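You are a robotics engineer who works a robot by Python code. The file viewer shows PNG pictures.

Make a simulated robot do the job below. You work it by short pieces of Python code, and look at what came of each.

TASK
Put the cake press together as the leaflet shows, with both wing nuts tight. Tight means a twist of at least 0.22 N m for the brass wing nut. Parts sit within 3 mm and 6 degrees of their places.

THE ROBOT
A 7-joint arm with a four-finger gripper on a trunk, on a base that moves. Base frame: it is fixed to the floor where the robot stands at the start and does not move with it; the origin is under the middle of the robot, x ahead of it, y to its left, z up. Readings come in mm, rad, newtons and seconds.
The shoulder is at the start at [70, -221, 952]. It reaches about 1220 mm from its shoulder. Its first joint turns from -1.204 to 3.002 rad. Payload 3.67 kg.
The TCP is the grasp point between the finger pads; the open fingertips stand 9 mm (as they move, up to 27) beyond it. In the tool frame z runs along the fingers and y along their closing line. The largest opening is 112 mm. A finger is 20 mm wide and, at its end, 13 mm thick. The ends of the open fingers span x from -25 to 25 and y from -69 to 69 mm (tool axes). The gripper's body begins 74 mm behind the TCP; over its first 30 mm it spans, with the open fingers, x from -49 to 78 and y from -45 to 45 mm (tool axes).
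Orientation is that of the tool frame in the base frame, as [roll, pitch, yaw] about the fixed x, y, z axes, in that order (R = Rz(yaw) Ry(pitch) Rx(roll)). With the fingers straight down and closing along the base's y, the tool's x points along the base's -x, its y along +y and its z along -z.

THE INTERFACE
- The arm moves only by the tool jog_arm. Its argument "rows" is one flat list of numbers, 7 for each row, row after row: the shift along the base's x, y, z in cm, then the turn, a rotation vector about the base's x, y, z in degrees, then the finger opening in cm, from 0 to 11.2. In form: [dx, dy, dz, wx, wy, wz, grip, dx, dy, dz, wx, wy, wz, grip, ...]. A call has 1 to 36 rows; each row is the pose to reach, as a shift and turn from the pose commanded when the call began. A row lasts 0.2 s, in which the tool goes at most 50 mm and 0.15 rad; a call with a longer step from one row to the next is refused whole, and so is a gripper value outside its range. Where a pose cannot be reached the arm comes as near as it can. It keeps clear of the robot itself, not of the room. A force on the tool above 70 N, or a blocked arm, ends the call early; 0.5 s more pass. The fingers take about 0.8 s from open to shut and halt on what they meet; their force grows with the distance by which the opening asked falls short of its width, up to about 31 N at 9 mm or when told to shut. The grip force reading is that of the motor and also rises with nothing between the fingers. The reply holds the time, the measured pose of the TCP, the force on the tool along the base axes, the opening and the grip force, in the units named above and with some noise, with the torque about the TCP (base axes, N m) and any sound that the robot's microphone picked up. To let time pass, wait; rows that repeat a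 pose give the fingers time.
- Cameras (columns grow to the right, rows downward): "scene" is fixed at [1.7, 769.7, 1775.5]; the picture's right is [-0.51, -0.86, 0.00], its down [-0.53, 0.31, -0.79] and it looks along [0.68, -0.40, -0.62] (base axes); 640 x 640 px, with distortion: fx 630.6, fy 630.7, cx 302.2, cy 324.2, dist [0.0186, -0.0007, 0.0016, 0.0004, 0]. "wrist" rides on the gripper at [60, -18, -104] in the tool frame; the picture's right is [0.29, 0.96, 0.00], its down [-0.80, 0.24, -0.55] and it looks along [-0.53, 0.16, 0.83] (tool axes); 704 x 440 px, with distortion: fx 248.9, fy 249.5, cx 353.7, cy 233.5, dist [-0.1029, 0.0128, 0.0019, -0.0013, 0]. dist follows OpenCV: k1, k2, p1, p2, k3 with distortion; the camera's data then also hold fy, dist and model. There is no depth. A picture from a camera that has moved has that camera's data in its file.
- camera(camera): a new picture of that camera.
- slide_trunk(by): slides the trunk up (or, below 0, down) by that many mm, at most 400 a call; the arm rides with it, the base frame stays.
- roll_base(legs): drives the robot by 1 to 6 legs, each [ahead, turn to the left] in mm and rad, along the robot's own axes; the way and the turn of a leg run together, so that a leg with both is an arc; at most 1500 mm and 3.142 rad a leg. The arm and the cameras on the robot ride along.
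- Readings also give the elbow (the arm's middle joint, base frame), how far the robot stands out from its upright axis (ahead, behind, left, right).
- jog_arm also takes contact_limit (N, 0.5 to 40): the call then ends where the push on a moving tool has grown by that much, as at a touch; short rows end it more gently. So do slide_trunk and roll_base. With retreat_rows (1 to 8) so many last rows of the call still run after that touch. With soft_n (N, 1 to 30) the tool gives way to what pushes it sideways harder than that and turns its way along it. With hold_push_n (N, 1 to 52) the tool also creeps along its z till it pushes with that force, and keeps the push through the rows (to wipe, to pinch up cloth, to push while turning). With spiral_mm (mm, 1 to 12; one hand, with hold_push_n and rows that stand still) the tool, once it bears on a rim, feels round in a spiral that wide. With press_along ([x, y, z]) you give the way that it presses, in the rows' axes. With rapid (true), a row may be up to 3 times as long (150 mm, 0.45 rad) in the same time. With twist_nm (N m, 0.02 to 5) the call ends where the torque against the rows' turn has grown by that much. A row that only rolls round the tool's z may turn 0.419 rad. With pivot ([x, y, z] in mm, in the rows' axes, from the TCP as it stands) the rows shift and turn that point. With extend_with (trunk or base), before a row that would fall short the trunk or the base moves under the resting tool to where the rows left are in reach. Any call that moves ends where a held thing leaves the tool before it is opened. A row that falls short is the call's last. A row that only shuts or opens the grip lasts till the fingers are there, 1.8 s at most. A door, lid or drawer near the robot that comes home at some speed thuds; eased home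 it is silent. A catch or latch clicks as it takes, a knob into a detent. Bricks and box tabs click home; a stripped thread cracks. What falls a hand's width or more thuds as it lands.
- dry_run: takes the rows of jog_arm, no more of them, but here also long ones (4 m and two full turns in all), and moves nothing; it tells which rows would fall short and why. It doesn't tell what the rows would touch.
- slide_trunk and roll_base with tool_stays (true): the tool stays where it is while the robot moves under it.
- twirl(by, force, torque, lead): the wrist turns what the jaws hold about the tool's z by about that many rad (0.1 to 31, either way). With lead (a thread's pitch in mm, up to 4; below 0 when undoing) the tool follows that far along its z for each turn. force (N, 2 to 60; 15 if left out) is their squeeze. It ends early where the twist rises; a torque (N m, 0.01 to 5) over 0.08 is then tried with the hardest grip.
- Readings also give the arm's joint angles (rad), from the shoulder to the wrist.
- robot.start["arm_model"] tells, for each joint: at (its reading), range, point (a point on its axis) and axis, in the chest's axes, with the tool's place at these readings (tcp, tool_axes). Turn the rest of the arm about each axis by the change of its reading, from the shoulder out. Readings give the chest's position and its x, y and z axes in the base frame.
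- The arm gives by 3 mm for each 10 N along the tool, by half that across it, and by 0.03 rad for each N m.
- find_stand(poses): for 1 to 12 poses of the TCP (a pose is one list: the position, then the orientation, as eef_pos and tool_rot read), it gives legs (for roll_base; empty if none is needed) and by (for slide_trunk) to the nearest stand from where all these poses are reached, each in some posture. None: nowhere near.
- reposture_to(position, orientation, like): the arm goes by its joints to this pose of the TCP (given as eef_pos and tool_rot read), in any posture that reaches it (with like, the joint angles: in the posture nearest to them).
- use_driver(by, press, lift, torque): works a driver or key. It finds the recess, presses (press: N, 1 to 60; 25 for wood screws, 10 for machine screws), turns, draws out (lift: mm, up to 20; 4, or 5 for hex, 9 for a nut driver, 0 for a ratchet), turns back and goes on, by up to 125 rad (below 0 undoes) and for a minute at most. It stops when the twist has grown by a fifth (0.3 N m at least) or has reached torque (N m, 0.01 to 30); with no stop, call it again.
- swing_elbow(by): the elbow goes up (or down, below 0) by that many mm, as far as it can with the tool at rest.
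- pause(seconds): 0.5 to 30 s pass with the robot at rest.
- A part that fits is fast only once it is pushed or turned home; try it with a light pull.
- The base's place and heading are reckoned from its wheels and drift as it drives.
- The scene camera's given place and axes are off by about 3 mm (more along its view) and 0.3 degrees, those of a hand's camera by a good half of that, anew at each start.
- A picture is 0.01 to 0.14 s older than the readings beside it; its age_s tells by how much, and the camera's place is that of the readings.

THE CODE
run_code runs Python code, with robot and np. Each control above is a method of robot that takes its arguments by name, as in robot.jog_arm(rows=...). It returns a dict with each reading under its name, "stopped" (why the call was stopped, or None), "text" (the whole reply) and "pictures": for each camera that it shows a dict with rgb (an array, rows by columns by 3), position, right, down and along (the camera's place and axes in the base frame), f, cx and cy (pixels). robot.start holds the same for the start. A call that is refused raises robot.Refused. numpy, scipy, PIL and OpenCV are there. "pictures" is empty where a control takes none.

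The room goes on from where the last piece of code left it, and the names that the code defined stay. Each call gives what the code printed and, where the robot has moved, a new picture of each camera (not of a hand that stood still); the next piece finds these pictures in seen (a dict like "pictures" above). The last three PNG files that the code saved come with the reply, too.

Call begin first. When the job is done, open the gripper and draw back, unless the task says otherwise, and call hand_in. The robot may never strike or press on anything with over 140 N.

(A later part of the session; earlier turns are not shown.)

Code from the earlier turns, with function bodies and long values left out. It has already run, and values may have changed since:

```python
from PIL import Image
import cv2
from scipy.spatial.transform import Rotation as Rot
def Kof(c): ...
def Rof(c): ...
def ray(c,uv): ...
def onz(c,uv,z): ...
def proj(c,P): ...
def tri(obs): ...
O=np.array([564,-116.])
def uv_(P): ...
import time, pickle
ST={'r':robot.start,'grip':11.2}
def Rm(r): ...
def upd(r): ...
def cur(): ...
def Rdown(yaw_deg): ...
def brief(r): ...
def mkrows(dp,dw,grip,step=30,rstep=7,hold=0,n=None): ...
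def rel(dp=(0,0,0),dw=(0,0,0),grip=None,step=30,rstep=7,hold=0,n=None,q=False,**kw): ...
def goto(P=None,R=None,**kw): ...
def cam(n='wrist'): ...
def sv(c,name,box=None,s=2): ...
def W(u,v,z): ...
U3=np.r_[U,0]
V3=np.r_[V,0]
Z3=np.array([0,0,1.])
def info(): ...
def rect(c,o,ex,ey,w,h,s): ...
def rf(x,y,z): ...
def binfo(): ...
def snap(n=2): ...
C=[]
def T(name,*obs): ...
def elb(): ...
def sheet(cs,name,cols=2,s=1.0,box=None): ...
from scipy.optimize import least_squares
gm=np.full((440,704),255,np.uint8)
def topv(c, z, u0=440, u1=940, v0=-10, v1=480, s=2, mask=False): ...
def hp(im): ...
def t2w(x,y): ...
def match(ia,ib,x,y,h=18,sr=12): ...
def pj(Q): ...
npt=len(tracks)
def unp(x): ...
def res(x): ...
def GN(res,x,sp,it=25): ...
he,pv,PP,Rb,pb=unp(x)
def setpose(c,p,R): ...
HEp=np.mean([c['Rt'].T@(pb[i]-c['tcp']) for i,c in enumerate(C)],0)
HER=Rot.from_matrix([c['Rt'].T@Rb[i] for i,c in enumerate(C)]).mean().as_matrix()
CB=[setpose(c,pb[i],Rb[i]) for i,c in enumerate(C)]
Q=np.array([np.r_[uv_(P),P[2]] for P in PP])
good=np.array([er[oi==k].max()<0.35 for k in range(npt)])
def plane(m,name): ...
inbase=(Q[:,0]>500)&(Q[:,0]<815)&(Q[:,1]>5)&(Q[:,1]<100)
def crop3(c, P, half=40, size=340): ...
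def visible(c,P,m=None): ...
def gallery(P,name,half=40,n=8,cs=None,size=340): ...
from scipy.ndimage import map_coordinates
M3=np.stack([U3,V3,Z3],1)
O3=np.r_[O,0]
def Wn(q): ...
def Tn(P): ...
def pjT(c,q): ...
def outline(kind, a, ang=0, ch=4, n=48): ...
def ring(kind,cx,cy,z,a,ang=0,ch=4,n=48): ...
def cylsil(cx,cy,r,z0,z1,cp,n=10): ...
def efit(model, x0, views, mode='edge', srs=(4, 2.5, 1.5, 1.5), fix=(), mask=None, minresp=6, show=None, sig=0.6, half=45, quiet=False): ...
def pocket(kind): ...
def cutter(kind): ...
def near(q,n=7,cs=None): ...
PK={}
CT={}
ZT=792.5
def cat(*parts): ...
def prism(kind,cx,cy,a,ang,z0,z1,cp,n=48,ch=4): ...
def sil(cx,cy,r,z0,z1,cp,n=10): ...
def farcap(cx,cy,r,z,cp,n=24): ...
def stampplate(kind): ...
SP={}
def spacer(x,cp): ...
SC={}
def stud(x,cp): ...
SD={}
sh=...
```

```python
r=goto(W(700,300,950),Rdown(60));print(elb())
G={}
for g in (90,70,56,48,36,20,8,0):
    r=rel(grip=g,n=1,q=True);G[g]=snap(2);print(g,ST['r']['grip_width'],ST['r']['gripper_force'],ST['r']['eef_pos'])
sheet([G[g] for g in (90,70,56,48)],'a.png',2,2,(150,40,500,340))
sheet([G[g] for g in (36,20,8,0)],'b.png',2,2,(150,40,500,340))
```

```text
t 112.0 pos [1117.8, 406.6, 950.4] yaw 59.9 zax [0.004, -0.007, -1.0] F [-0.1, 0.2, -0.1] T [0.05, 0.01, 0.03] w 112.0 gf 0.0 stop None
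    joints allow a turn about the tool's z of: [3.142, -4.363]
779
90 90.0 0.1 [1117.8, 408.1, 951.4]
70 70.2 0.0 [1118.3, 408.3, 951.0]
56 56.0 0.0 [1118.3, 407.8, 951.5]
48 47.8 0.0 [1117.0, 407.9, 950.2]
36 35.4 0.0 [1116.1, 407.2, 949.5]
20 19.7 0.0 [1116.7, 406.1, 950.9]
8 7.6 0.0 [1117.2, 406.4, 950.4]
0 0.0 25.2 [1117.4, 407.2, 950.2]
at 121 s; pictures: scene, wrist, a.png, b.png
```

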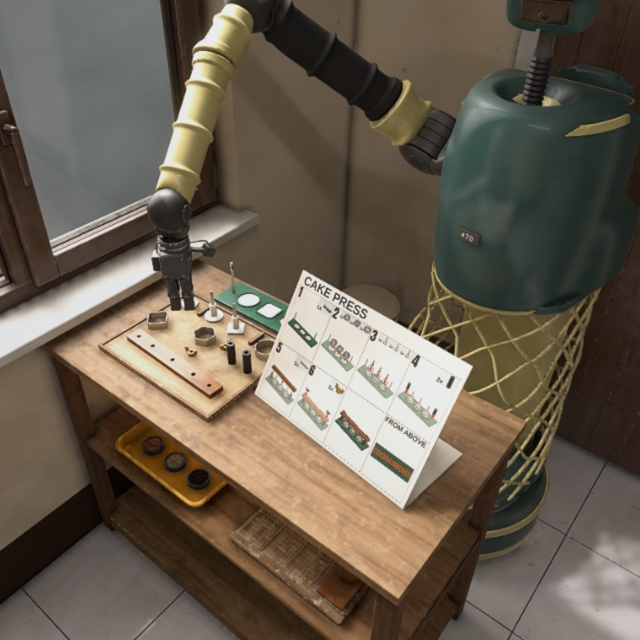

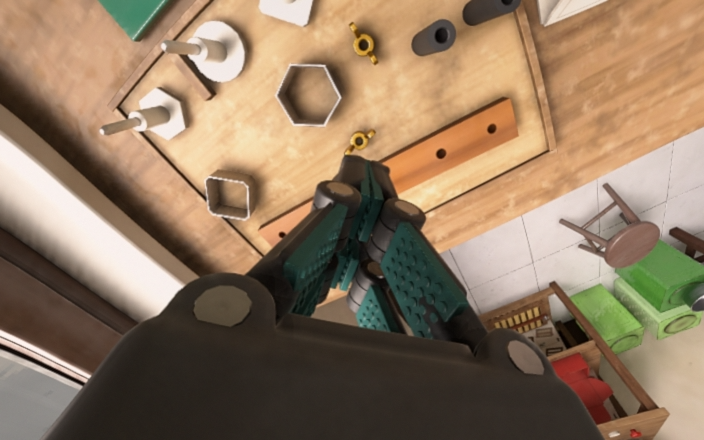

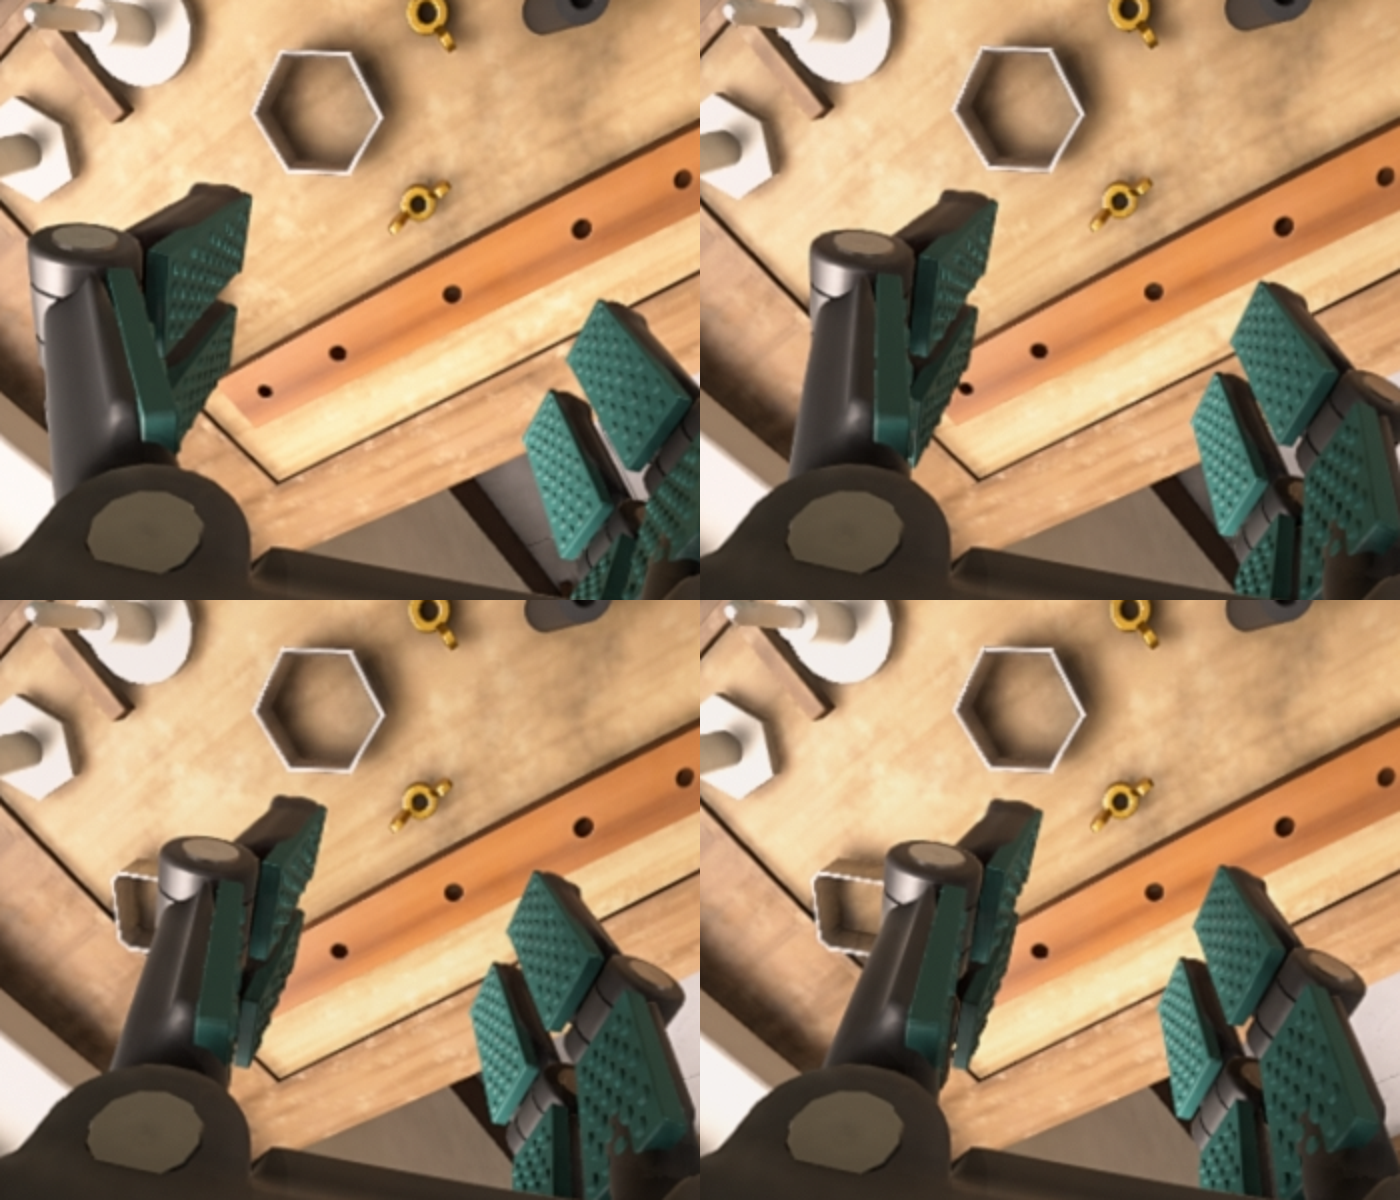

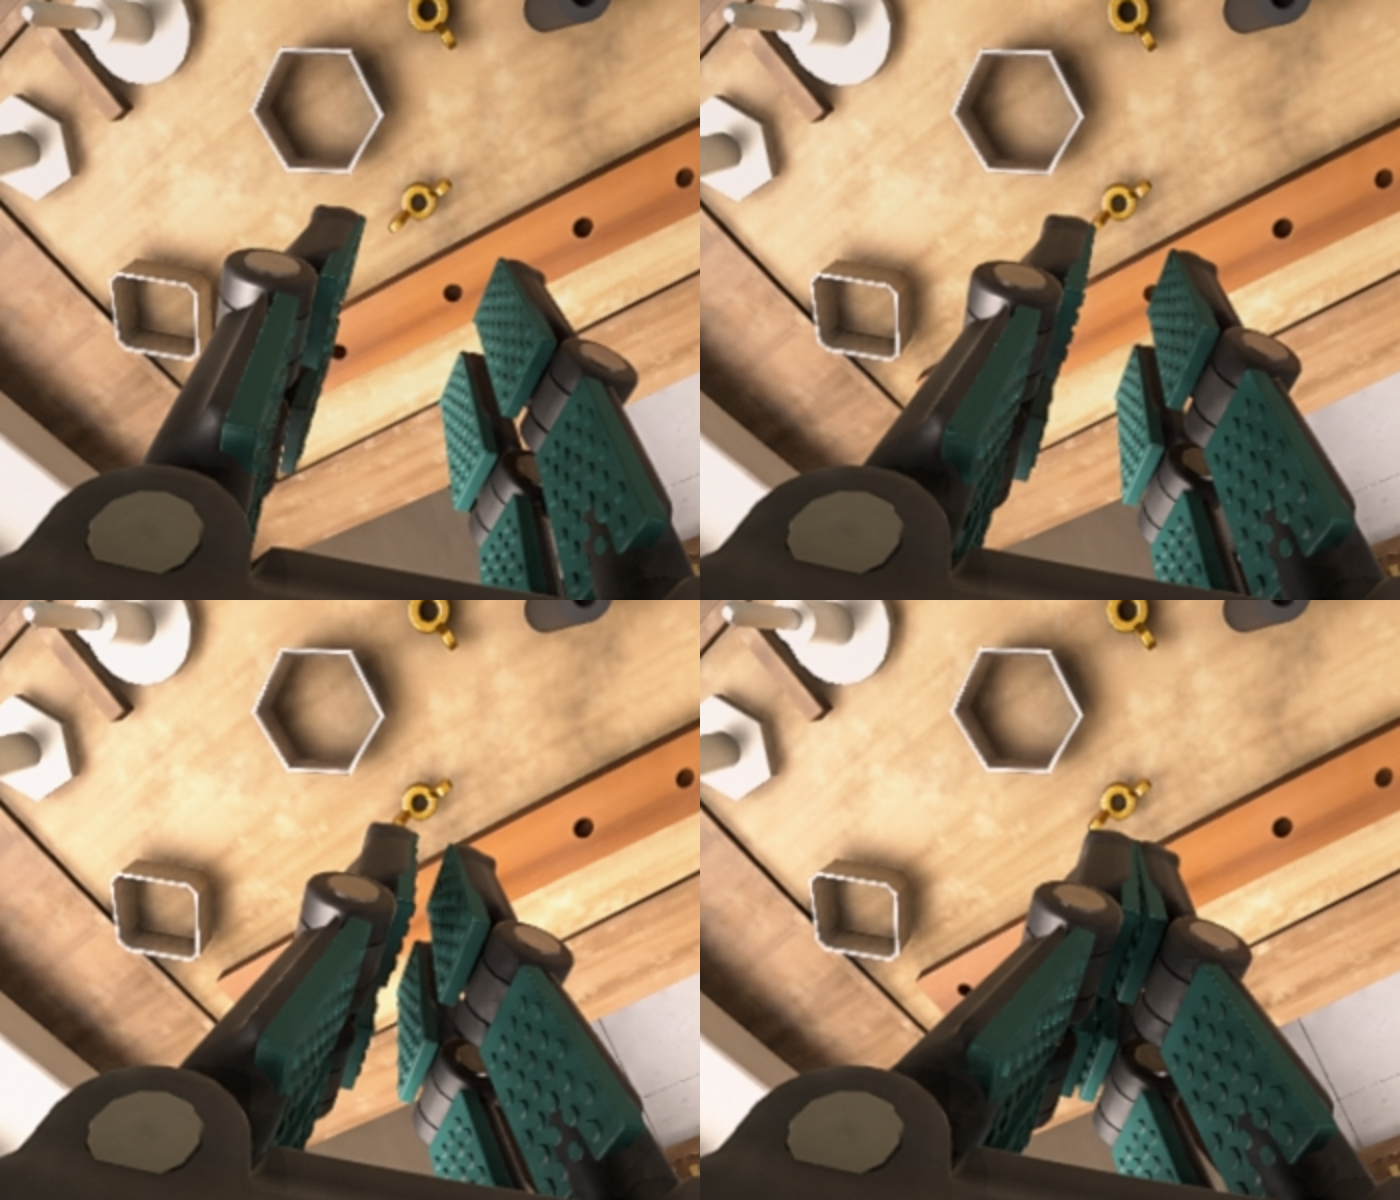

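```python
CT0=setpose(C[0],HEp,HER)   # camera in the tool frame
obs={112:np.array([(948,408),(911,466),(894,499),(862,545)])/2-0.25}
for w,l in {90:[(599,301),(566,358),(551,391),(522,438)],70:[(562,283),(531,340),(518,374),(492,421)],56:[(536,272),(506,330),(496,364),(471,411)],48:[(522,266),(494,325),(484,359),(460,407)],36:[(499,259),(473,318),(463,353),(441,402)],20:[(471,251),(447,311),(435,347),(416,396)],8:[(449,246),(428,308),(415,343),(398,392)]}.items():
    obs[w]=np.array(l)/2-0.25+[150,40]
for w,uv in obs.items():
    f=lambda y:(proj(CT0,[[y[0]+s,y[1],y[2]] for s in (24.5,4.5,-4.5,-24.5)])-uv).ravel()
    s=least_squares(f,[0,w/2,20]);d=ray(CT0,uv);P=HEp+d*((w/2-HEp[1])/d[:,1])[:,None]
    print(w,s.x,np.abs(s.fun).max(),'| on plane x',P[:,0],'z',P[:,2])
```

```text
112 [-0.04 57.15  5.21] 1.9282413070433222 | on plane x [ 24.84   6.21  -4.27 -23.28] z [3.39 4.05 2.65 3.92]
90 [ 0.18 45.65 13.81] 2.0759177981497032 | on plane x [ 24.88   6.23  -4.28 -23.9 ] z [12.05 13.26 11.71 13.45]
70 [ 0.24 36.06 18.77] 2.2574885902741357 | on plane x [ 25.37   6.61  -3.64 -22.86] z [15.56 17.59 15.2  17.01]
56 [ 0.02 29.22 21.63] 2.0895315212291337 | on plane x [ 25.43   6.2   -2.93 -22.36] z [17.69 20.42 16.24 18.83]
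48 [ 0.31 25.28 22.01] 2.036150857671373 | on plane x [ 25.68   6.82  -2.27 -21.54] z [18.21 20.03 15.97 18.26]
36 [ 0.19 18.84 22.5 ] 2.3506817864685274 | on plane x [ 25.16   6.42  -2.89 -21.95] z [19.83 21.63 17.34 19.01]
20 [ 0.06 10.67 22.26] 2.4021662476986023 | on plane x [ 25.3    6.82  -3.95 -22.09] z [18.68 20.39 18.44 19.07]
8 [-0.66  4.97 22.83] 2.1414805479558083 | on plane x [ 25.16   7.84  -3.85 -20.95] z [17.62 16.4  17.43 17.06]
at 121 s; pictures: none, as the robot has not moved
```

```python
def gray(c): return np.log(cv2.cvtColor(c['rgb'],cv2.COLOR_RGB2GRAY).astype(np.float32)+20)
def patch(c,g,q,h):
    t=np.arange(-h,h+1)/2;X,Y=np.meshgrid(t,t)
    P=np.stack([q[0]+X,q[1]-Y,np.full_like(X,q[2])],-1).reshape(-1,3)
    a=pjT(c,P).reshape(X.shape+(2,)).astype(np.float32)
    im=cv2.remap(g,a[...,0],a[...,1],cv2.INTER_CUBIC,borderMode=cv2.BORDER_REPLICATE)
    return cv2.GaussianBlur(im,(0,0),1.5)-cv2.GaussianBlur(im,(0,0),5)
gme=cv2.erode(gm,np.ones((25,25)));gme[:14]=0;gme[:,:14]=0;gme[:,-14:]=0
GR=[gray(c) for c in CB]
MAP=[]
def nccpk(s,t,sr,thr=0.75):
    m=cv2.matchTemplate(s,t,cv2.TM_CCOEFF_NORMED);j,i=np.unravel_index(m.argmax(),m.shape)
    if m[j,i]<thr or min(i,j)<1 or max(i,j)>=2*sr: return None
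    g=np.array([m[j,i+1]-m[j,i-1],m[j+1,i]-m[j-1,i]])/2
    H=np.array([[m[j,i+1]+m[j,i-1]-2*m[j,i],0],[0,m[j+1,i]+m[j-1,i]-2*m[j,i]]]);H[0,1]=H[1,0]=(m[j+1,i+1]+m[j-1,i-1]-m[j+1,i-1]-m[j-1,i+1])/4
    if np.linalg.eigvalsh(-H)[0]<0.012: return None
    d=-np.linalg.solve(H,g);return np.array([i-sr+d[0],-(j-sr+d[1])])/2
def ztray(u,v): return 792.54-0.00057*(u-700)-0.00037*(v-200)
def ztab(u,v): return 782.63+0.00028*(u-700)-0.00097*(v-200)
def addmap(q,cs,grs):
    idx=[i for i,c in enumerate(cs) if visible(c,Wn(q),gme)]
    idx=sorted(idx,key=lambda i:np.linalg.norm(cs[i]['position']-Wn(q)))[:5]
    if len(idx)<3: return
    ps=[patch(cs[i],grs[i],q,26) for i in idx]
    ok=[0]
    for k in range(1,len(ps)):
        d=nccpk(ps[k][4:-4,4:-4],ps[0][8:-8,8:-8],4,0.75)
        if d is not None and np.linalg.norm(d)<0.45: ok.append(k)
    if len(ok)>=3 or (len(ok)>=2 and len(idx)==3): MAP.append((np.array(q),np.mean([ps[k][8:-8,8:-8]/ps[k][8:-8,8:-8].std() for k in ok],0).astype(np.float32)))
t0=time.time()
for u in np.arange(400,960,8.):
    for v in np.arange(-5,500,8.):
        tr_=505<u<890 and 125<v<425
        addmap([u,v,ztray(u,v) if tr_ else ztab(u,v)],CB,GR)
print(len(MAP),time.time()-t0)
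for k in range(npt):
    if good[k] and inbase[k]: addmap(Q[k],CB,GR)
im=topv(CB[1],790,400,960,-10,500).copy()
for q,_ in MAP: cv2.circle(im,(int((q[0]-400)*2),int((500-q[1])*2)),3,(255,0,0),-1)
Image.fromarray(im).save('a.png')
he_=he.copy()
def prior(c):
    R1=Rof(c)@Rot.from_rotvec(he_[3:]/1000).as_matrix();p1=c['position']+Rof(c)@he_[:3]
    if 'tcp' not in c: return p1,R1
    R2=c['Rt']@HER;p2=c['tcp']+c['Rt']@HEp
    return (p1+p2)/2,Rot.from_matrix([R1,R2]).mean().as_matrix()
bodym=np.full((440,704),255,np.uint8);cv2.fillPoly(bodym,[np.array([(30,440),(160,290),(215,262),(280,280),(290,305),(470,335),(520,318),(560,345),(620,440)])],0);bodym[:12]=0;bodym[:,:12]=0;bodym[:,-12:]=0
def locate(c,quiet=False,excl=None):
    p0,R0=prior(c);cc=setpose(c,p0,R0);g=gray(c)
    qs=np.array([q for q,_ in MAP]);Qc=(Wn(qs)-p0)@R0;a=pj(Qc)
    ok=(Qc[:,2]>20)&(np.hypot(Qc[:,0],Qc[:,1])<1.7*Qc[:,2])&(a[:,0]>0)&(a[:,0]<703)&(a[:,1]>0)&(a[:,1]<439)
    ok[ok]=bodym[a[ok,1].astype(int),a[ok,0].astype(int)]>0
    ids=np.where(ok)[0]
    if len(ids)>350: ids=np.random.default_rng(0).choice(ids,350,replace=False)
    P=[];A=[]
    for i in ids:
        q,t=MAP[i];d=nccpk(patch(cc,g,q,30)[4:-4,4:-4],t,8)
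        if d is not None: P.append(q);A.append(pjT(cc,q+np.r_[d,0])[0])
    P=Wn(np.array(P).reshape(-1,3));A=np.array(A).reshape(-1,2)
    def pose(y): return p0+y[:3],Rot.from_rotvec(y[3:]/1000).as_matrix()@R0
    def f(y):
        p,R=pose(y);e=(pj((P-p)@R)-A)/0.3;n=np.linalg.norm(e,axis=1,keepdims=True)+1e-9
        return np.r_[(e*np.sqrt(2*np.log1p(n*n/2))/n).ravel(),y/np.array([.6,.6,.6,1.2,1.2,1.2])]
    s=least_squares(f,np.zeros(6),jac='3-point');p,R=pose(s.x);o=setpose(c,p,R)
    o['Rt2']=R@HER.T;o['tcp2']=p-o['Rt2']@HEp;o['T']=Tn(o['tcp2']);o['RT']=M3.T@o['Rt2']
    e=np.linalg.norm(pj((P-p)@R)-A,axis=1)
    if not quiet: print('loc n',len(P),'med %.2f'%(np.median(e) if len(e) else -1),'corr',s.x,'| TCP',o['T'],'yaw %.2f'%yawT(o['RT']),'tilt mrad',o['RT'][:2,2]*1000)
    return o
def yawT(R): return np.degrees(np.arctan2(-R[1,0],-R[0,0]))
for g in G:
    t0=time.time();o=locate(G[g]);print('   read',Tn(G[g]['tcp']),time.time()-t0)
```

```text
928 29.06425166130066
loc n 210 med 0.14 corr [-0.12 -0.84 -0.08 -0.58 -0.76 -1.03] | TCP [699.95 298.35 951.15] yaw 39.43 tilt mrad [-0.77 -8.18]
   read [701.23 299.41 951.4 ] 0.7689948081970215
loc n 211 med 0.14 corr [-0.28 -0.05 -0.03 -0.69  0.38 -0.54] | TCP [700.42 298.39 950.7 ] yaw 39.43 tilt mrad [ 5.8  -2.71]
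   read [701.77 299.43 951.  ] 0.7325985431671143
loc n 223 med 0.14 corr [-0.14 -0.45  0.16 -0.94  0.45 -0.86] | TCP [700.28 297.98 951.22] yaw 39.43 tilt mrad [ 4.85 -3.19]
   read [701.6  298.96 951.5 ] 0.7166149616241455
loc n 228 med 0.15 corr [ 0.53 -0.36  0.66 -0.63  0.35 -1.03] | TCP [700.88 298.07 950.76] yaw 39.43 tilt mrad [ 4.3  -3.36]
   read [700.41 299.5  950.2 ] 0.614983320236206
loc n 226 med 0.16 corr [ 0.63 -0.23  0.61 -0.32  1.02 -1.03] | TCP [700.03 298.34 950.34] yaw 39.43 tilt mrad [ 3.83 -3.46]
   read [699.33 299.16 949.5 ] 0.7495729923248291
loc n 231 med 0.15 corr [ 0.38  0.18  0.26 -0.8   1.41 -1.14] | TCP [699.86 297.92 950.89] yaw 39.42 tilt mrad [ 3.04 -3.81]
   read [699.51 297.92 950.9 ] 0.7471616268157959
loc n 236 med 0.13 corr [ 0.39  0.26  0.29 -1.25  1.27 -1.18] | TCP [700.44 298.03 950.43] yaw 39.42 tilt mrad [ 2.38 -3.98]
   read [700.08 298.03 950.4 ] 0.6611618995666504
loc n 246 med 0.12 corr [ 0.07  0.13  0.55 -1.99  0.81 -1.12] | TCP [700.19 298.52 950.64] yaw 39.42 tilt mrad [ 1.65 -4.19]
   read [700.54 298.71 950.2 ] 0.7205500602722168
at 121 s; pictures: a.png
```

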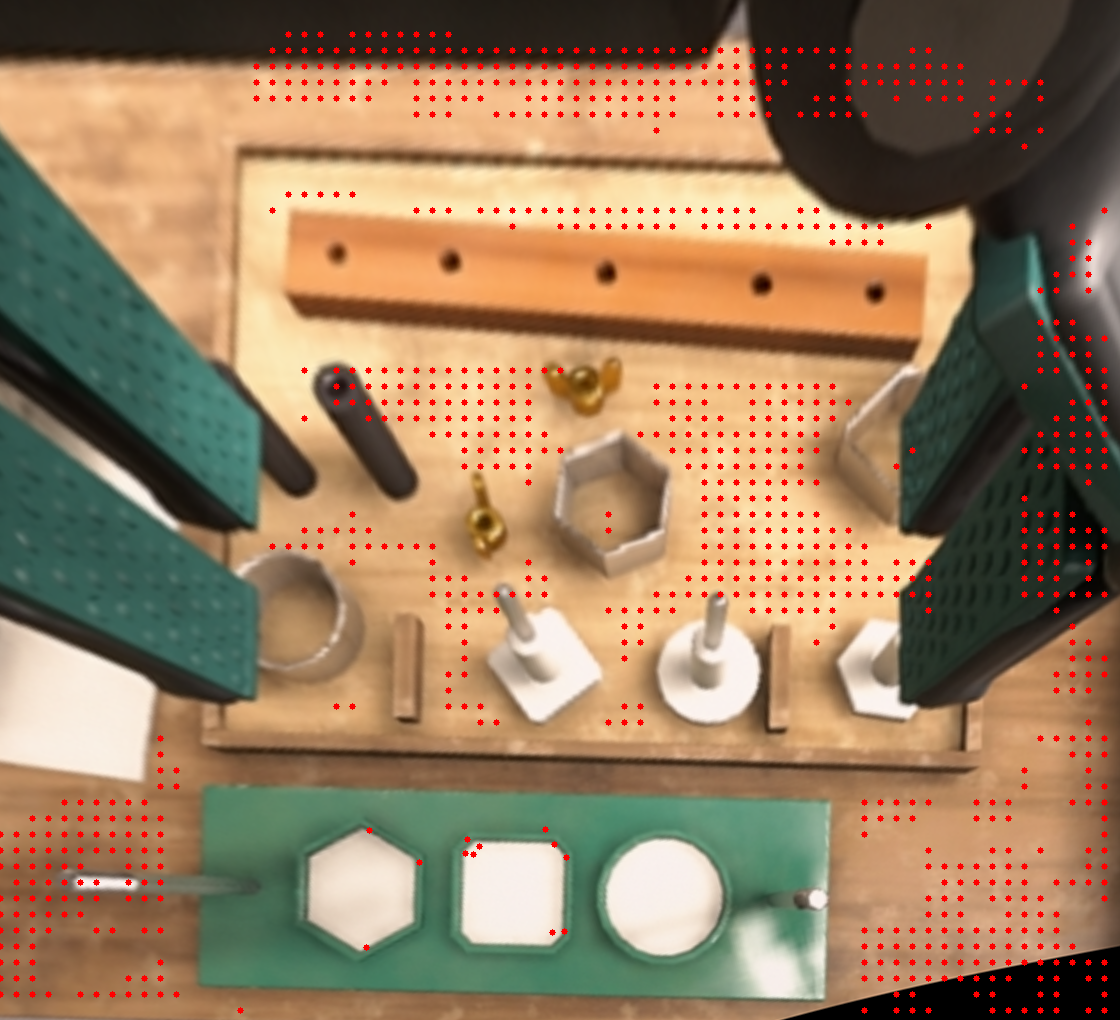

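```python
def RdT(yaw): return M3@Rdown(yaw)
def curT():
    p,R=cur();return Tn(p),M3.T@R
def st(r=None):
    r=r or ST['r'];p,R=curT()
    print('t',r['time_s'],'T',p,'yaw %.1f'%yawT(R),'tilt',R[:2,2]*1000,'F',np.array(r.get('mean force',r['ft_force']))@M3,'Tq',np.array(r['torque'])@M3,'w',r['grip_width'],'gf',r['gripper_force'],'elb',elb(),'q7',r['joint angles'][6],'stop',r['stopped'])
    known=('time_s','eef_pos','tool_rot','ft_force','torque','grip_width','gripper_force','joint angles','elbow','trunk travel','robot x','stands out','chest','joints allow','mean force')
    ex=[l for l in r['text'].split('\n') if not l.startswith(known) and l.strip()]
    if ex: print('   ',' | '.join(ex))
def rl(d=(0,0,0),w=(0,0,0),q=False,**kw):
    r=rel(M3@np.array(d,float),M3@np.array(w,float),q=True,**kw)
    if not q or r['stopped']: st(r)
    return r
def mv(u,v,z,yaw,q=False,**kw):
    r=goto(Wn([u,v,z]),RdT(yaw),q=True,**kw)
    if not q or r['stopped']: st(r)
    if elb()>890: print('ELBOW',elb())
    return r
def look(quiet=False,n=2):
    global LAST
    LAST=locate(snap(n),quiet);return LAST
def fine(u,v,z,yaw,it=3,tol=0.35,R=None):
    Rg=Rdown(yaw) if R is None else R
    for i in range(it+1):
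        o=look(True);d=np.array([u,v,z])-o['T'];w=Rot.from_matrix(Rg@o['RT'].T).as_rotvec(degrees=True)
        print('  err',d,'deg',w)
        if i==it or (np.abs(d[:2]).max()<tol and abs(d[2])<0.8 and np.abs(w).max()<0.35): break
        rl(d,w,q=True,n=2)
    return o
rl(grip=20,n=1,q=True)
mv(775,255,900,10)
mv(775,255,832,10)
o=look()
r=rl((0,0,-25),contact_limit=2.5,step=1.5)
o=look();st()
rl((0,0,40))
```

```text
t 123.8 T [773.45 255.11 901.4 ] yaw 10.1 tilt [-6.36  1.5 ] F [-0.25  0.2   0.  ] Tq [-0.02 -0.    0.02] w 19.9 gf 0.1 elb 791 q7 1.518 stop None
t 124.9 T [776.22 252.8  831.5 ] yaw 10.2 tilt [-1.15 -4.87] F [0.13 0.06 0.  ] Tq [ 0.03  0.02 -0.01] w 19.9 gf 0.0 elb 790 q7 1.545 stop None
loc n 164 med 0.12 corr [ 0.4  -0.83 -0.19 -0.59  0.34 -1.08] | TCP [775.84 251.34 831.65] yaw 10.16 tilt mrad [ 0.06 -5.16]
t 128.2 T [775.18 254.04 817.4 ] yaw 10.2 tilt [-0.17 -4.7 ] F [-0.09  0.03  0.2 ] Tq [-0.04 -0.02 -0.04] w 19.9 gf 0.1 elb 790 q7 1.545 stop stopped in row 12: the force on the tool changed by as much as was asked; the commanded pose now lies on the row's line, as far along as the tool got
    stopped in row 12: the force on the tool changed by as much as was asked; the commanded pose now lies on the row's line, as far along as the tool got
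loc n 124 med 0.12 corr [ 0.16 -0.79  0.12 -0.84  0.08 -1.48] | TCP [775.6  253.52 816.89] yaw 10.16 tilt mrad [ 0.08 -5.48]
t 128.8 T [775.66 254.18 817.  ] yaw 10.2 tilt [-0.17 -4.7 ] F [-0.13  0.19  0.13] Tq [ 0.03 -0.02 -0.02] w 19.9 gf 0.0 elb 791 q7 1.543 stop None
t 129.6 T [774.86 254.9  858.3 ] yaw 10.2 tilt [-0.35 -3.71] F [ 0.33  0.31 -0.6 ] Tq [-0.02 -0.02  0.01] w 19.9 gf 0.1 elb 786 q7 1.52 stop None
at 130 s; pictures: scene, wrist
```

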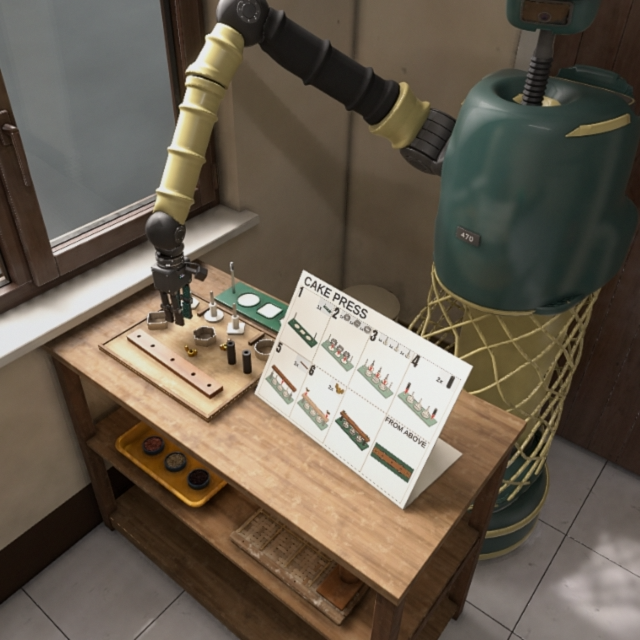

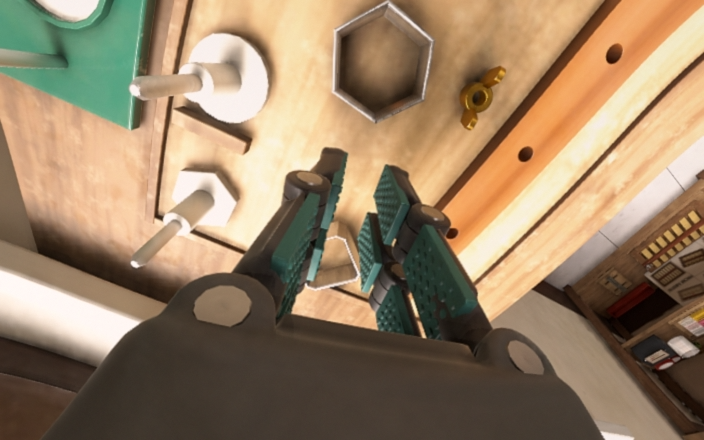

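```python
rl((0,0,45),q=True)
o=look(True);cmd=o['T'].copy();print(o['T'],o['RT'][:2,2]*1000)
for d,kw in [((0,0,0),dict(n=5)),((0,0,-15),dict(step=2)),((0,0,-15),dict(step=2)),((1,0,0),dict(n=2)),((0,1,0),dict(n=2)),((-0.5,-0.5,0),dict(n=2)),((0,0,-10),dict(step=1.5,contact_limit=3)),((0,0,40),dict(step=4)),((0,0,-30),dict(step=30)),((0,0,0),dict(n=5)),((0,0,30),dict(step=30,hold=3))]:
    r=rl(d,q=True,**kw);cmd+=d;o=look(True);print(d,kw,'err',o['T']-cmd,'tilt',o['RT'][:2,2]*1000,'yaw %.2f'%yawT(o['RT']),'read',Tn(o['tcp'])-o['T'],ST['r']['chest position'])
```

```text
[775.22 254.48 902.66] [ 0.16 -4.84]
(0, 0, 0) {'n': 5} err [-0.1   0.09  0.03] tilt [ 0.14 -4.96] yaw 10.17 read [-0.23  0.11  0.31] [892.2, -374.7, 1179.4]
(0, 0, -15) {'step': 2} err [-0.03 -0.41 -0.29] tilt [ 0.04 -5.08] yaw 10.17 read [ 1.3   0.02 -1.07] [890.6, -374.3, 1178.9]
(0, 0, -15) {'step': 2} err [-0.76 -0.5   0.54] tilt [ 0.14 -5.27] yaw 10.16 read [0.05 0.52 1.2 ] [890.6, -374.3, 1179.3]
(1, 0, 0) {'n': 2} err [ 0.02 -0.36  0.1 ] tilt [ 0.18 -5.08] yaw 10.16 read [ 0.36 -0.29  0.84] [891.4, -373.3, 1179.2]
(0, 1, 0) {'n': 2} err [-0.06 -0.37 -0.46] tilt [ 0.21 -5.24] yaw 10.16 read [ 1.31  1.07 -0.2 ] [891.4, -373.2, 1179.2]
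(-0.5, -0.5, 0) {'n': 2} err [ 0.2  -0.43  0.1 ] tilt [ 0.38 -5.03] yaw 10.16 read [1.56 0.23 0.24] [891.4, -373.3, 1179.2]
(0, 0, -10) {'step': 1.5, 'contact_limit': 3} err [ 0.04 -0.5  -0.34] tilt [ 0.38 -5.04] yaw 10.16 read [-0.47  0.69  0.58] [891.4, -373.3, 1179.2]
(0, 0, 40) {'step': 4} err [ 0.02 -1.07 -0.75] tilt [ 0.23 -4.94] yaw 10.17 read [ 0.26  0.58 -0.11] [891.7, -374.4, 1179.6]
(0, 0, -30) {'step': 30} err [ 2.1   0.27 -1.91] tilt [ 6.83 -1.94] yaw 10.12 read [ 0.24 -0.35 -0.65] [891.0, -375.0, 1180.3]
(0, 0, 0) {'n': 5} err [ 1.21  0.2  -1.1 ] tilt [ 6.53 -2.21] yaw 10.13 read [0.07 0.32 0.64] [891.2, -374.8, 1180.3]
(0, 0, 30) {'step': 30, 'hold': 3} err [ 0.39 -0.4  -2.19] tilt [ 6.39 -1.79] yaw 10.12 read [-0.42  1.08 -0.37] [892.0, -374.7, 1179.2]
at 152 s; pictures: scene, wrist
```

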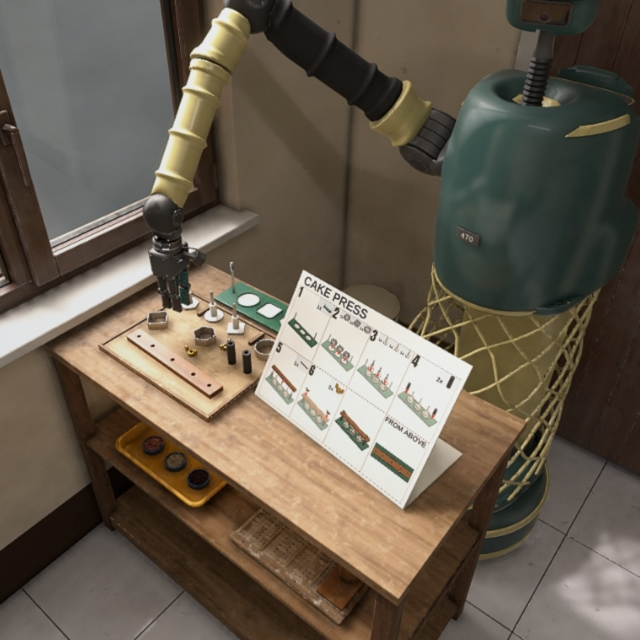

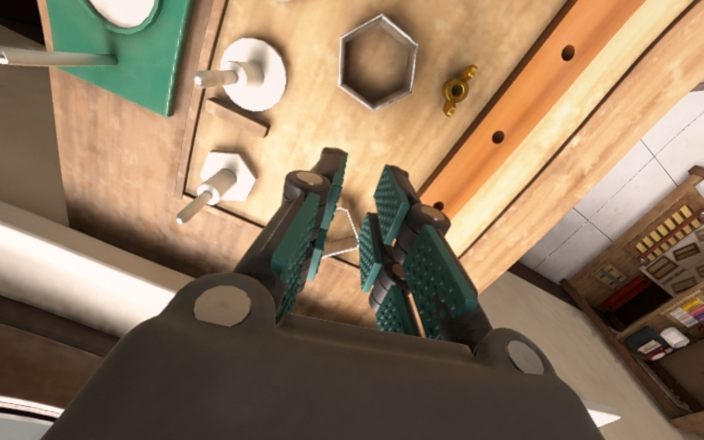

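```python
def tipz(w): return np.interp(w,[0,8,20,36,48,56,70,90,112],[23.3,23.5,24,24.2,23.7,23,20.3,15.3,7])
h=CT['hex']
mv(770,250,930,23.5,q=True,grip=66)
mv(h[0],h[1],930,h[3]+30,q=True)
mv(h[0],h[1],850,h[3]+30,step=10)
o=fine(h[0],h[1],848,h[3]+30)
sv(o,'a.png')
```

```text
t 155.9 T [709.29 238.75 849.8 ] yaw 23.5 tilt [-2.07 -0.25] F [-0.43  0.27  0.3 ] Tq [-0.01 -0.01 -0.01] w 65.6 gf 0.0 elb 763 q7 1.475 stop None
  err [-0.22 -0.52 -2.43] deg [ 0.01 -0.1   0.15]
  err [-0.36  0.01  0.63] deg [ 0.02 -0.09  0.15]
  err [ 0.4  -0.38 -0.26] deg [ 0.01 -0.08  0.15]
  err [-0.99  0.3   0.37] deg [ 0.01 -0.12 -0.36]
at 160 s; pictures: scene, wrist, a.png
```

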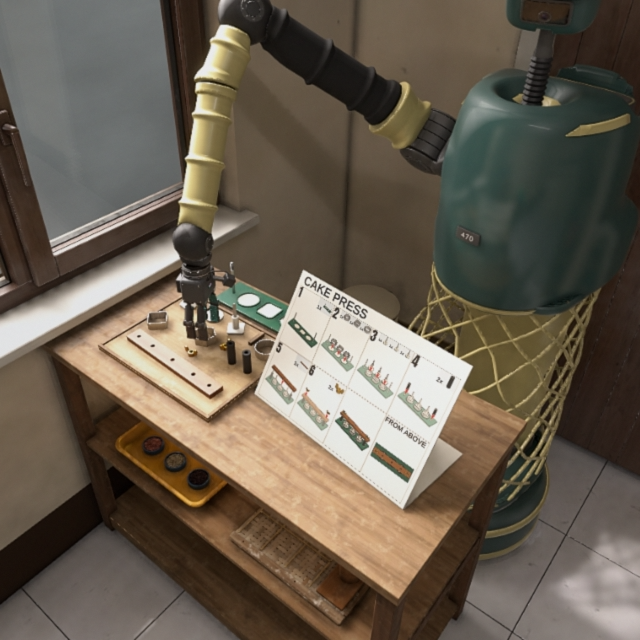

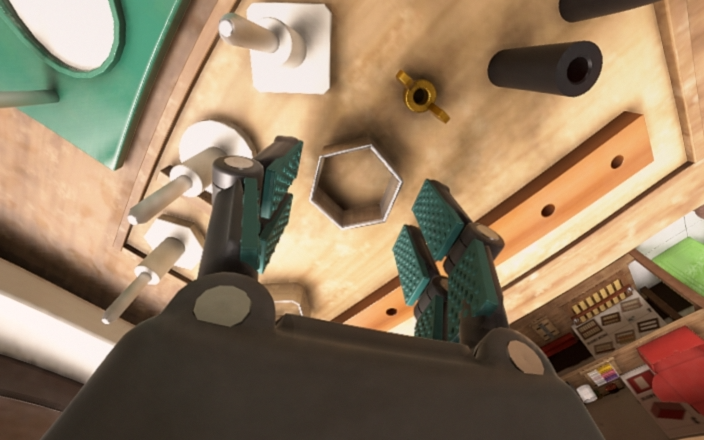

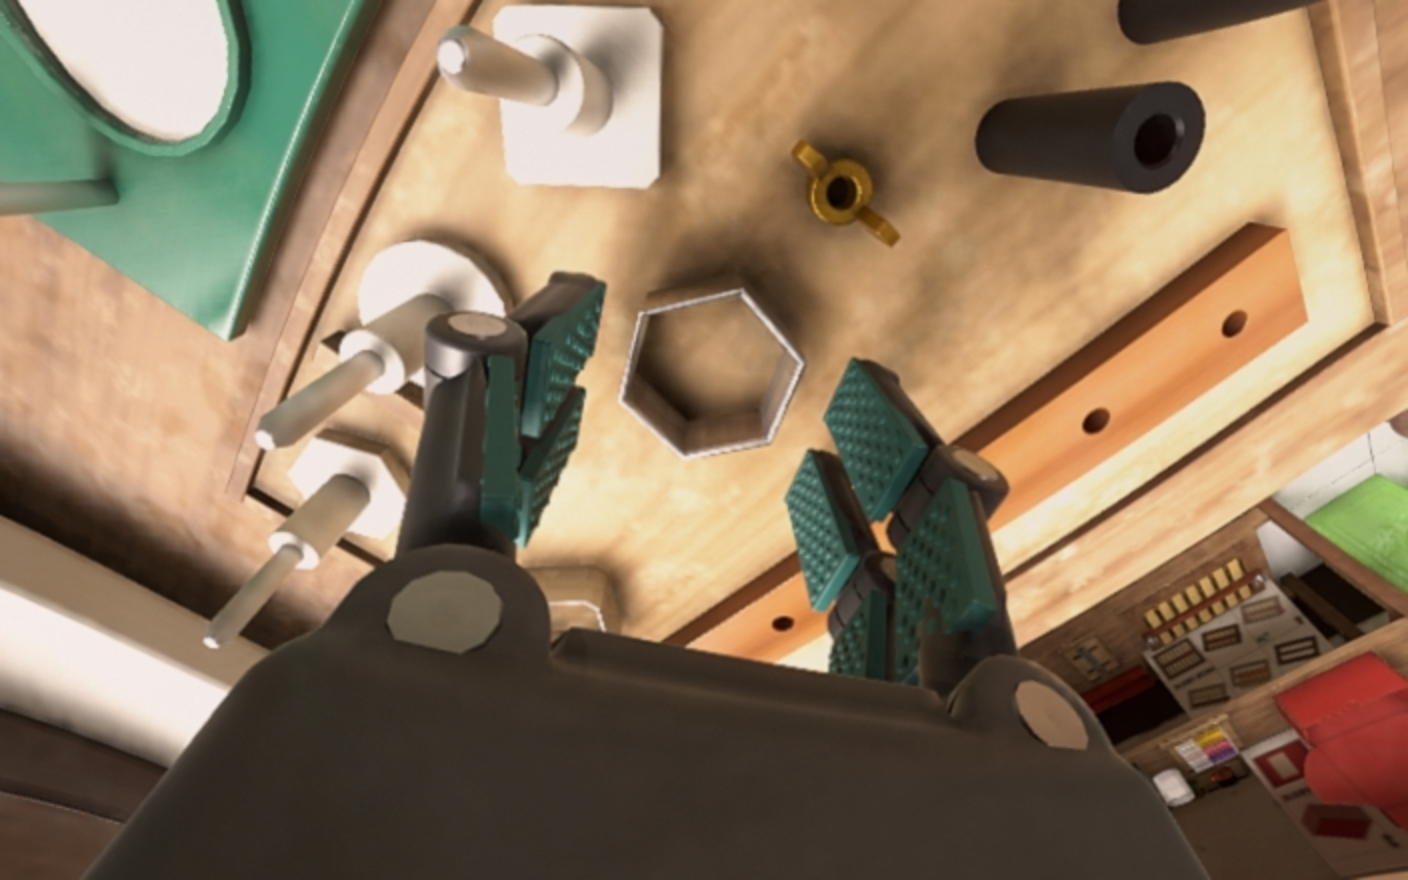

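```python
def fine(u,v,z,yaw,it=3,tol=0.4,R=None,rt=0.35):
    Rg=Rdown(yaw) if R is None else R
    for i in range(it+1):
        o=look(True);d=np.array([u,v,z])-o['T'];w=Rot.from_matrix(Rg@o['RT'].T).as_rotvec(degrees=True)
        print('  err',d,'deg',w)
        if i==it or (np.abs(d[:2]).max()<tol and abs(d[2])<1 and np.abs(w).max()<rt): break
        w=np.where(np.abs(w)>rt,w*0.8,0);d=d*np.where(np.abs(d)>1.2,0.9,0.7)
        rl(d,w,q=True,step=2,rstep=0.5)
    return o
rl((-0.7,0.2,826.8-o['T'][2]),step=2,contact_limit=3)
o=look()
rl(grip=55,n=1,q=True);rl(grip=45,n=1,hold=1)
o1=look()
rl((0,0,12),step=2)
o2=look();st()
sheet([o,o1,o2],'a.png',2,2.5,(230,80,510,300))
```

```text
t 162.4 T [708.91 236.87 826.9 ] yaw 23.9 tilt [-1.56  1.05] F [ 0.3   0.53 -0.5 ] Tq [-0.01  0.01 -0.01] w 65.6 gf 0.2 elb 763 q7 1.478 stop None
loc n 172 med 0.13 corr [ 0.03 -0.3   0.19 -0.77  0.21 -0.76] | TCP [708.83 236.73 826.46] yaw 23.84 tilt mrad [-1.86 -0.35]
t 164.3 T [707.84 237.15 827.2 ] yaw 24.0 tilt [ 0.85 -6.84] F [ 0.28 -0.01  0.44] Tq [ 0.04  0.   -0.03] w 50.7 gf 18.0 elb 762 q7 1.478 stop None
loc n 165 med 0.15 corr [ 0.45 -0.61 -0.09 -0.74 -0.05 -0.55] | TCP [709.05 236.42 826.86] yaw 23.82 tilt mrad [ 0.98 -6.74]
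t 166.4 T [710.26 238.5  838.7 ] yaw 24.0 tilt [ 0.85 -6.84] F [-0.07 -0.19 -0.7 ] Tq [-0.01 -0.03  0.02] w 50.7 gf 18.3 elb 764 q7 1.477 stop None
loc n 174 med 0.14 corr [-0.21 -0.13 -0.17 -0.55 -0.49 -1.93] | TCP [709.64 237.6  838.5 ] yaw 23.83 tilt mrad [ 1.87 -7.27]
t 166.9 T [710.17 238.53 838.5 ] yaw 24.0 tilt [ 0.85 -6.84] F [ 0.17  0.16 -0.8 ] Tq [-0.01  0.03  0.  ] w 50.7 gf 18.0 elb 764 q7 1.477 stop None
at 167 s; pictures: scene, wrist, a.png
```

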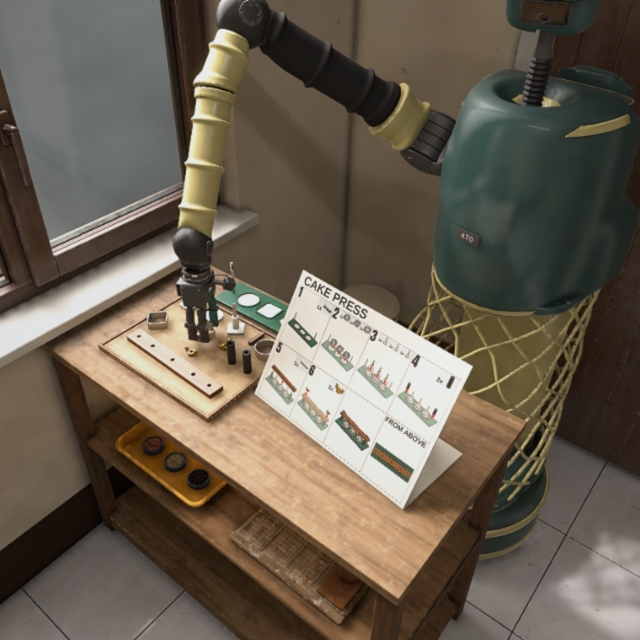

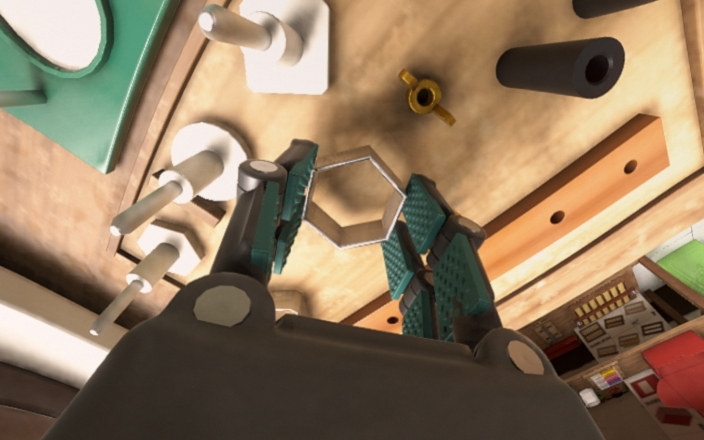

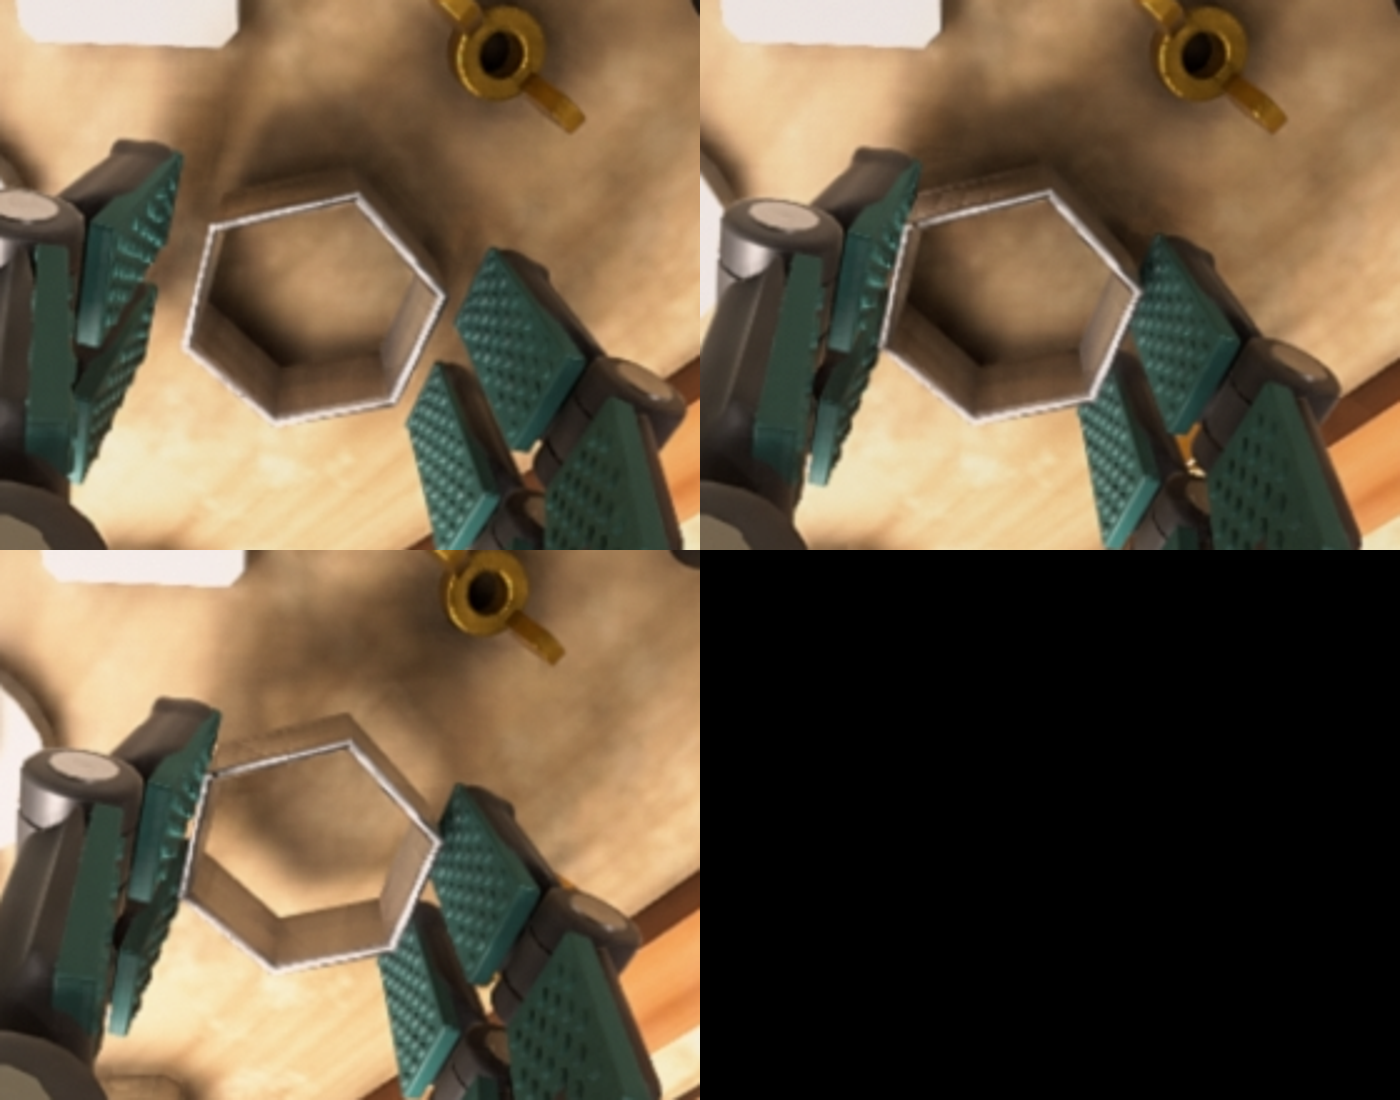

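```python
full=np.full((440,704),255,np.uint8)
def Rz(a): return Rot.from_euler('z',a,degrees=True).as_matrix()
def inhand(o,pos,ang):
    # object frame (upright, at pos) in tool frame
    return o['RT'].T@(np.array(pos)-o['T']),o['RT'].T@Rz(ang)
def toolfor(IH,pos,ang):
    R=Rz(ang)@IH[1].T;return np.array(pos)-R@IH[0],R
def objat(o,IH):
    R=o['RT']@IH[1];return o['T']+o['RT']@IH[0],np.degrees(np.arctan2(R[1,0],R[0,0])),R[:2,2]*1000
sh=[]
xa=efit(cutter('hex'),CT['hex'],[o],'ridge',srs=(3,2,1.5),fix=(2,4),mask=full,show=sh)
xb=efit(cutter('hex'),CT['hex'],[o1],'ridge',srs=(3,2,1.5),fix=(2,4),mask=full,show=sh)
IH=inhand(o1,[xb[0],xb[1],ZT],xb[3]);print(IH[0])
pp,aa,tt=objat(o2,IH);print(pp,aa,tt)
xc=efit(cutter('hex'),[pp[0],pp[1],xb[2],aa,pp[2]+21.4],[o2],'ridge',srs=(3,2,1.5),fix=(2,4),mask=full,show=sh)
sheet(sh,'a.png',3)
BA=-1.43
rl((0,0,110),step=15,q=True)
p_,R_=toolfor(IH,[PK['hex'][0],PK['hex'][1],796],BA);print(p_,yawT(R_),R_[:2,2]*1000)
mv(p_[0],p_[1],948,yawT(R_),step=20)
mv(p_[0],p_[1],p_[2]+30,yawT(R_),step=8)
o=look()
```

```text
fit [708.61 237.37  24.61  -6.52 813.87] n 48 sd 0.17 err [0.05 0.05 0.28]
fit [709.19 236.13  24.61  -5.52 813.87] n 47 sd 0.19 err [0.06 0.06 0.32]
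[-0.07 -0.1  34.36]
[709.81 237.29 804.15] -5.5122517017920805 [-0.89  0.53]
fit [709.81 237.28  24.61  -5.51 825.55] n 47 sd 0.22 err [0.08 0.07 0.39]
[584.04  55.63 830.36] 27.910228236862924 [ 1.46 -6.65]
t 171.9 T [585.5   55.73 947.8 ] yaw 27.7 tilt [-5.21  1.32] F [ 0.77 -0.5  -1.2 ] Tq [ 0.01  0.01 -0.03] w 50.7 gf 18.2 elb 681 q7 1.7 stop None
t 174.7 T [583.64  53.86 861.6 ] yaw 28.2 tilt [3.4  0.01] F [-0.33 -0.31 -0.1 ] Tq [0.01 0.02 0.02] w 50.7 gf 17.9 elb 582 q7 1.829 stop None
loc n 58 med 0.19 corr [-0.66  0.02 -0.32 -0.81  0.64  0.69] | TCP [582.88  54.47 861.25] yaw 28.26 tilt mrad [ 4.76 -2.07]
at 175 s; pictures: scene, wrist, a.png
```

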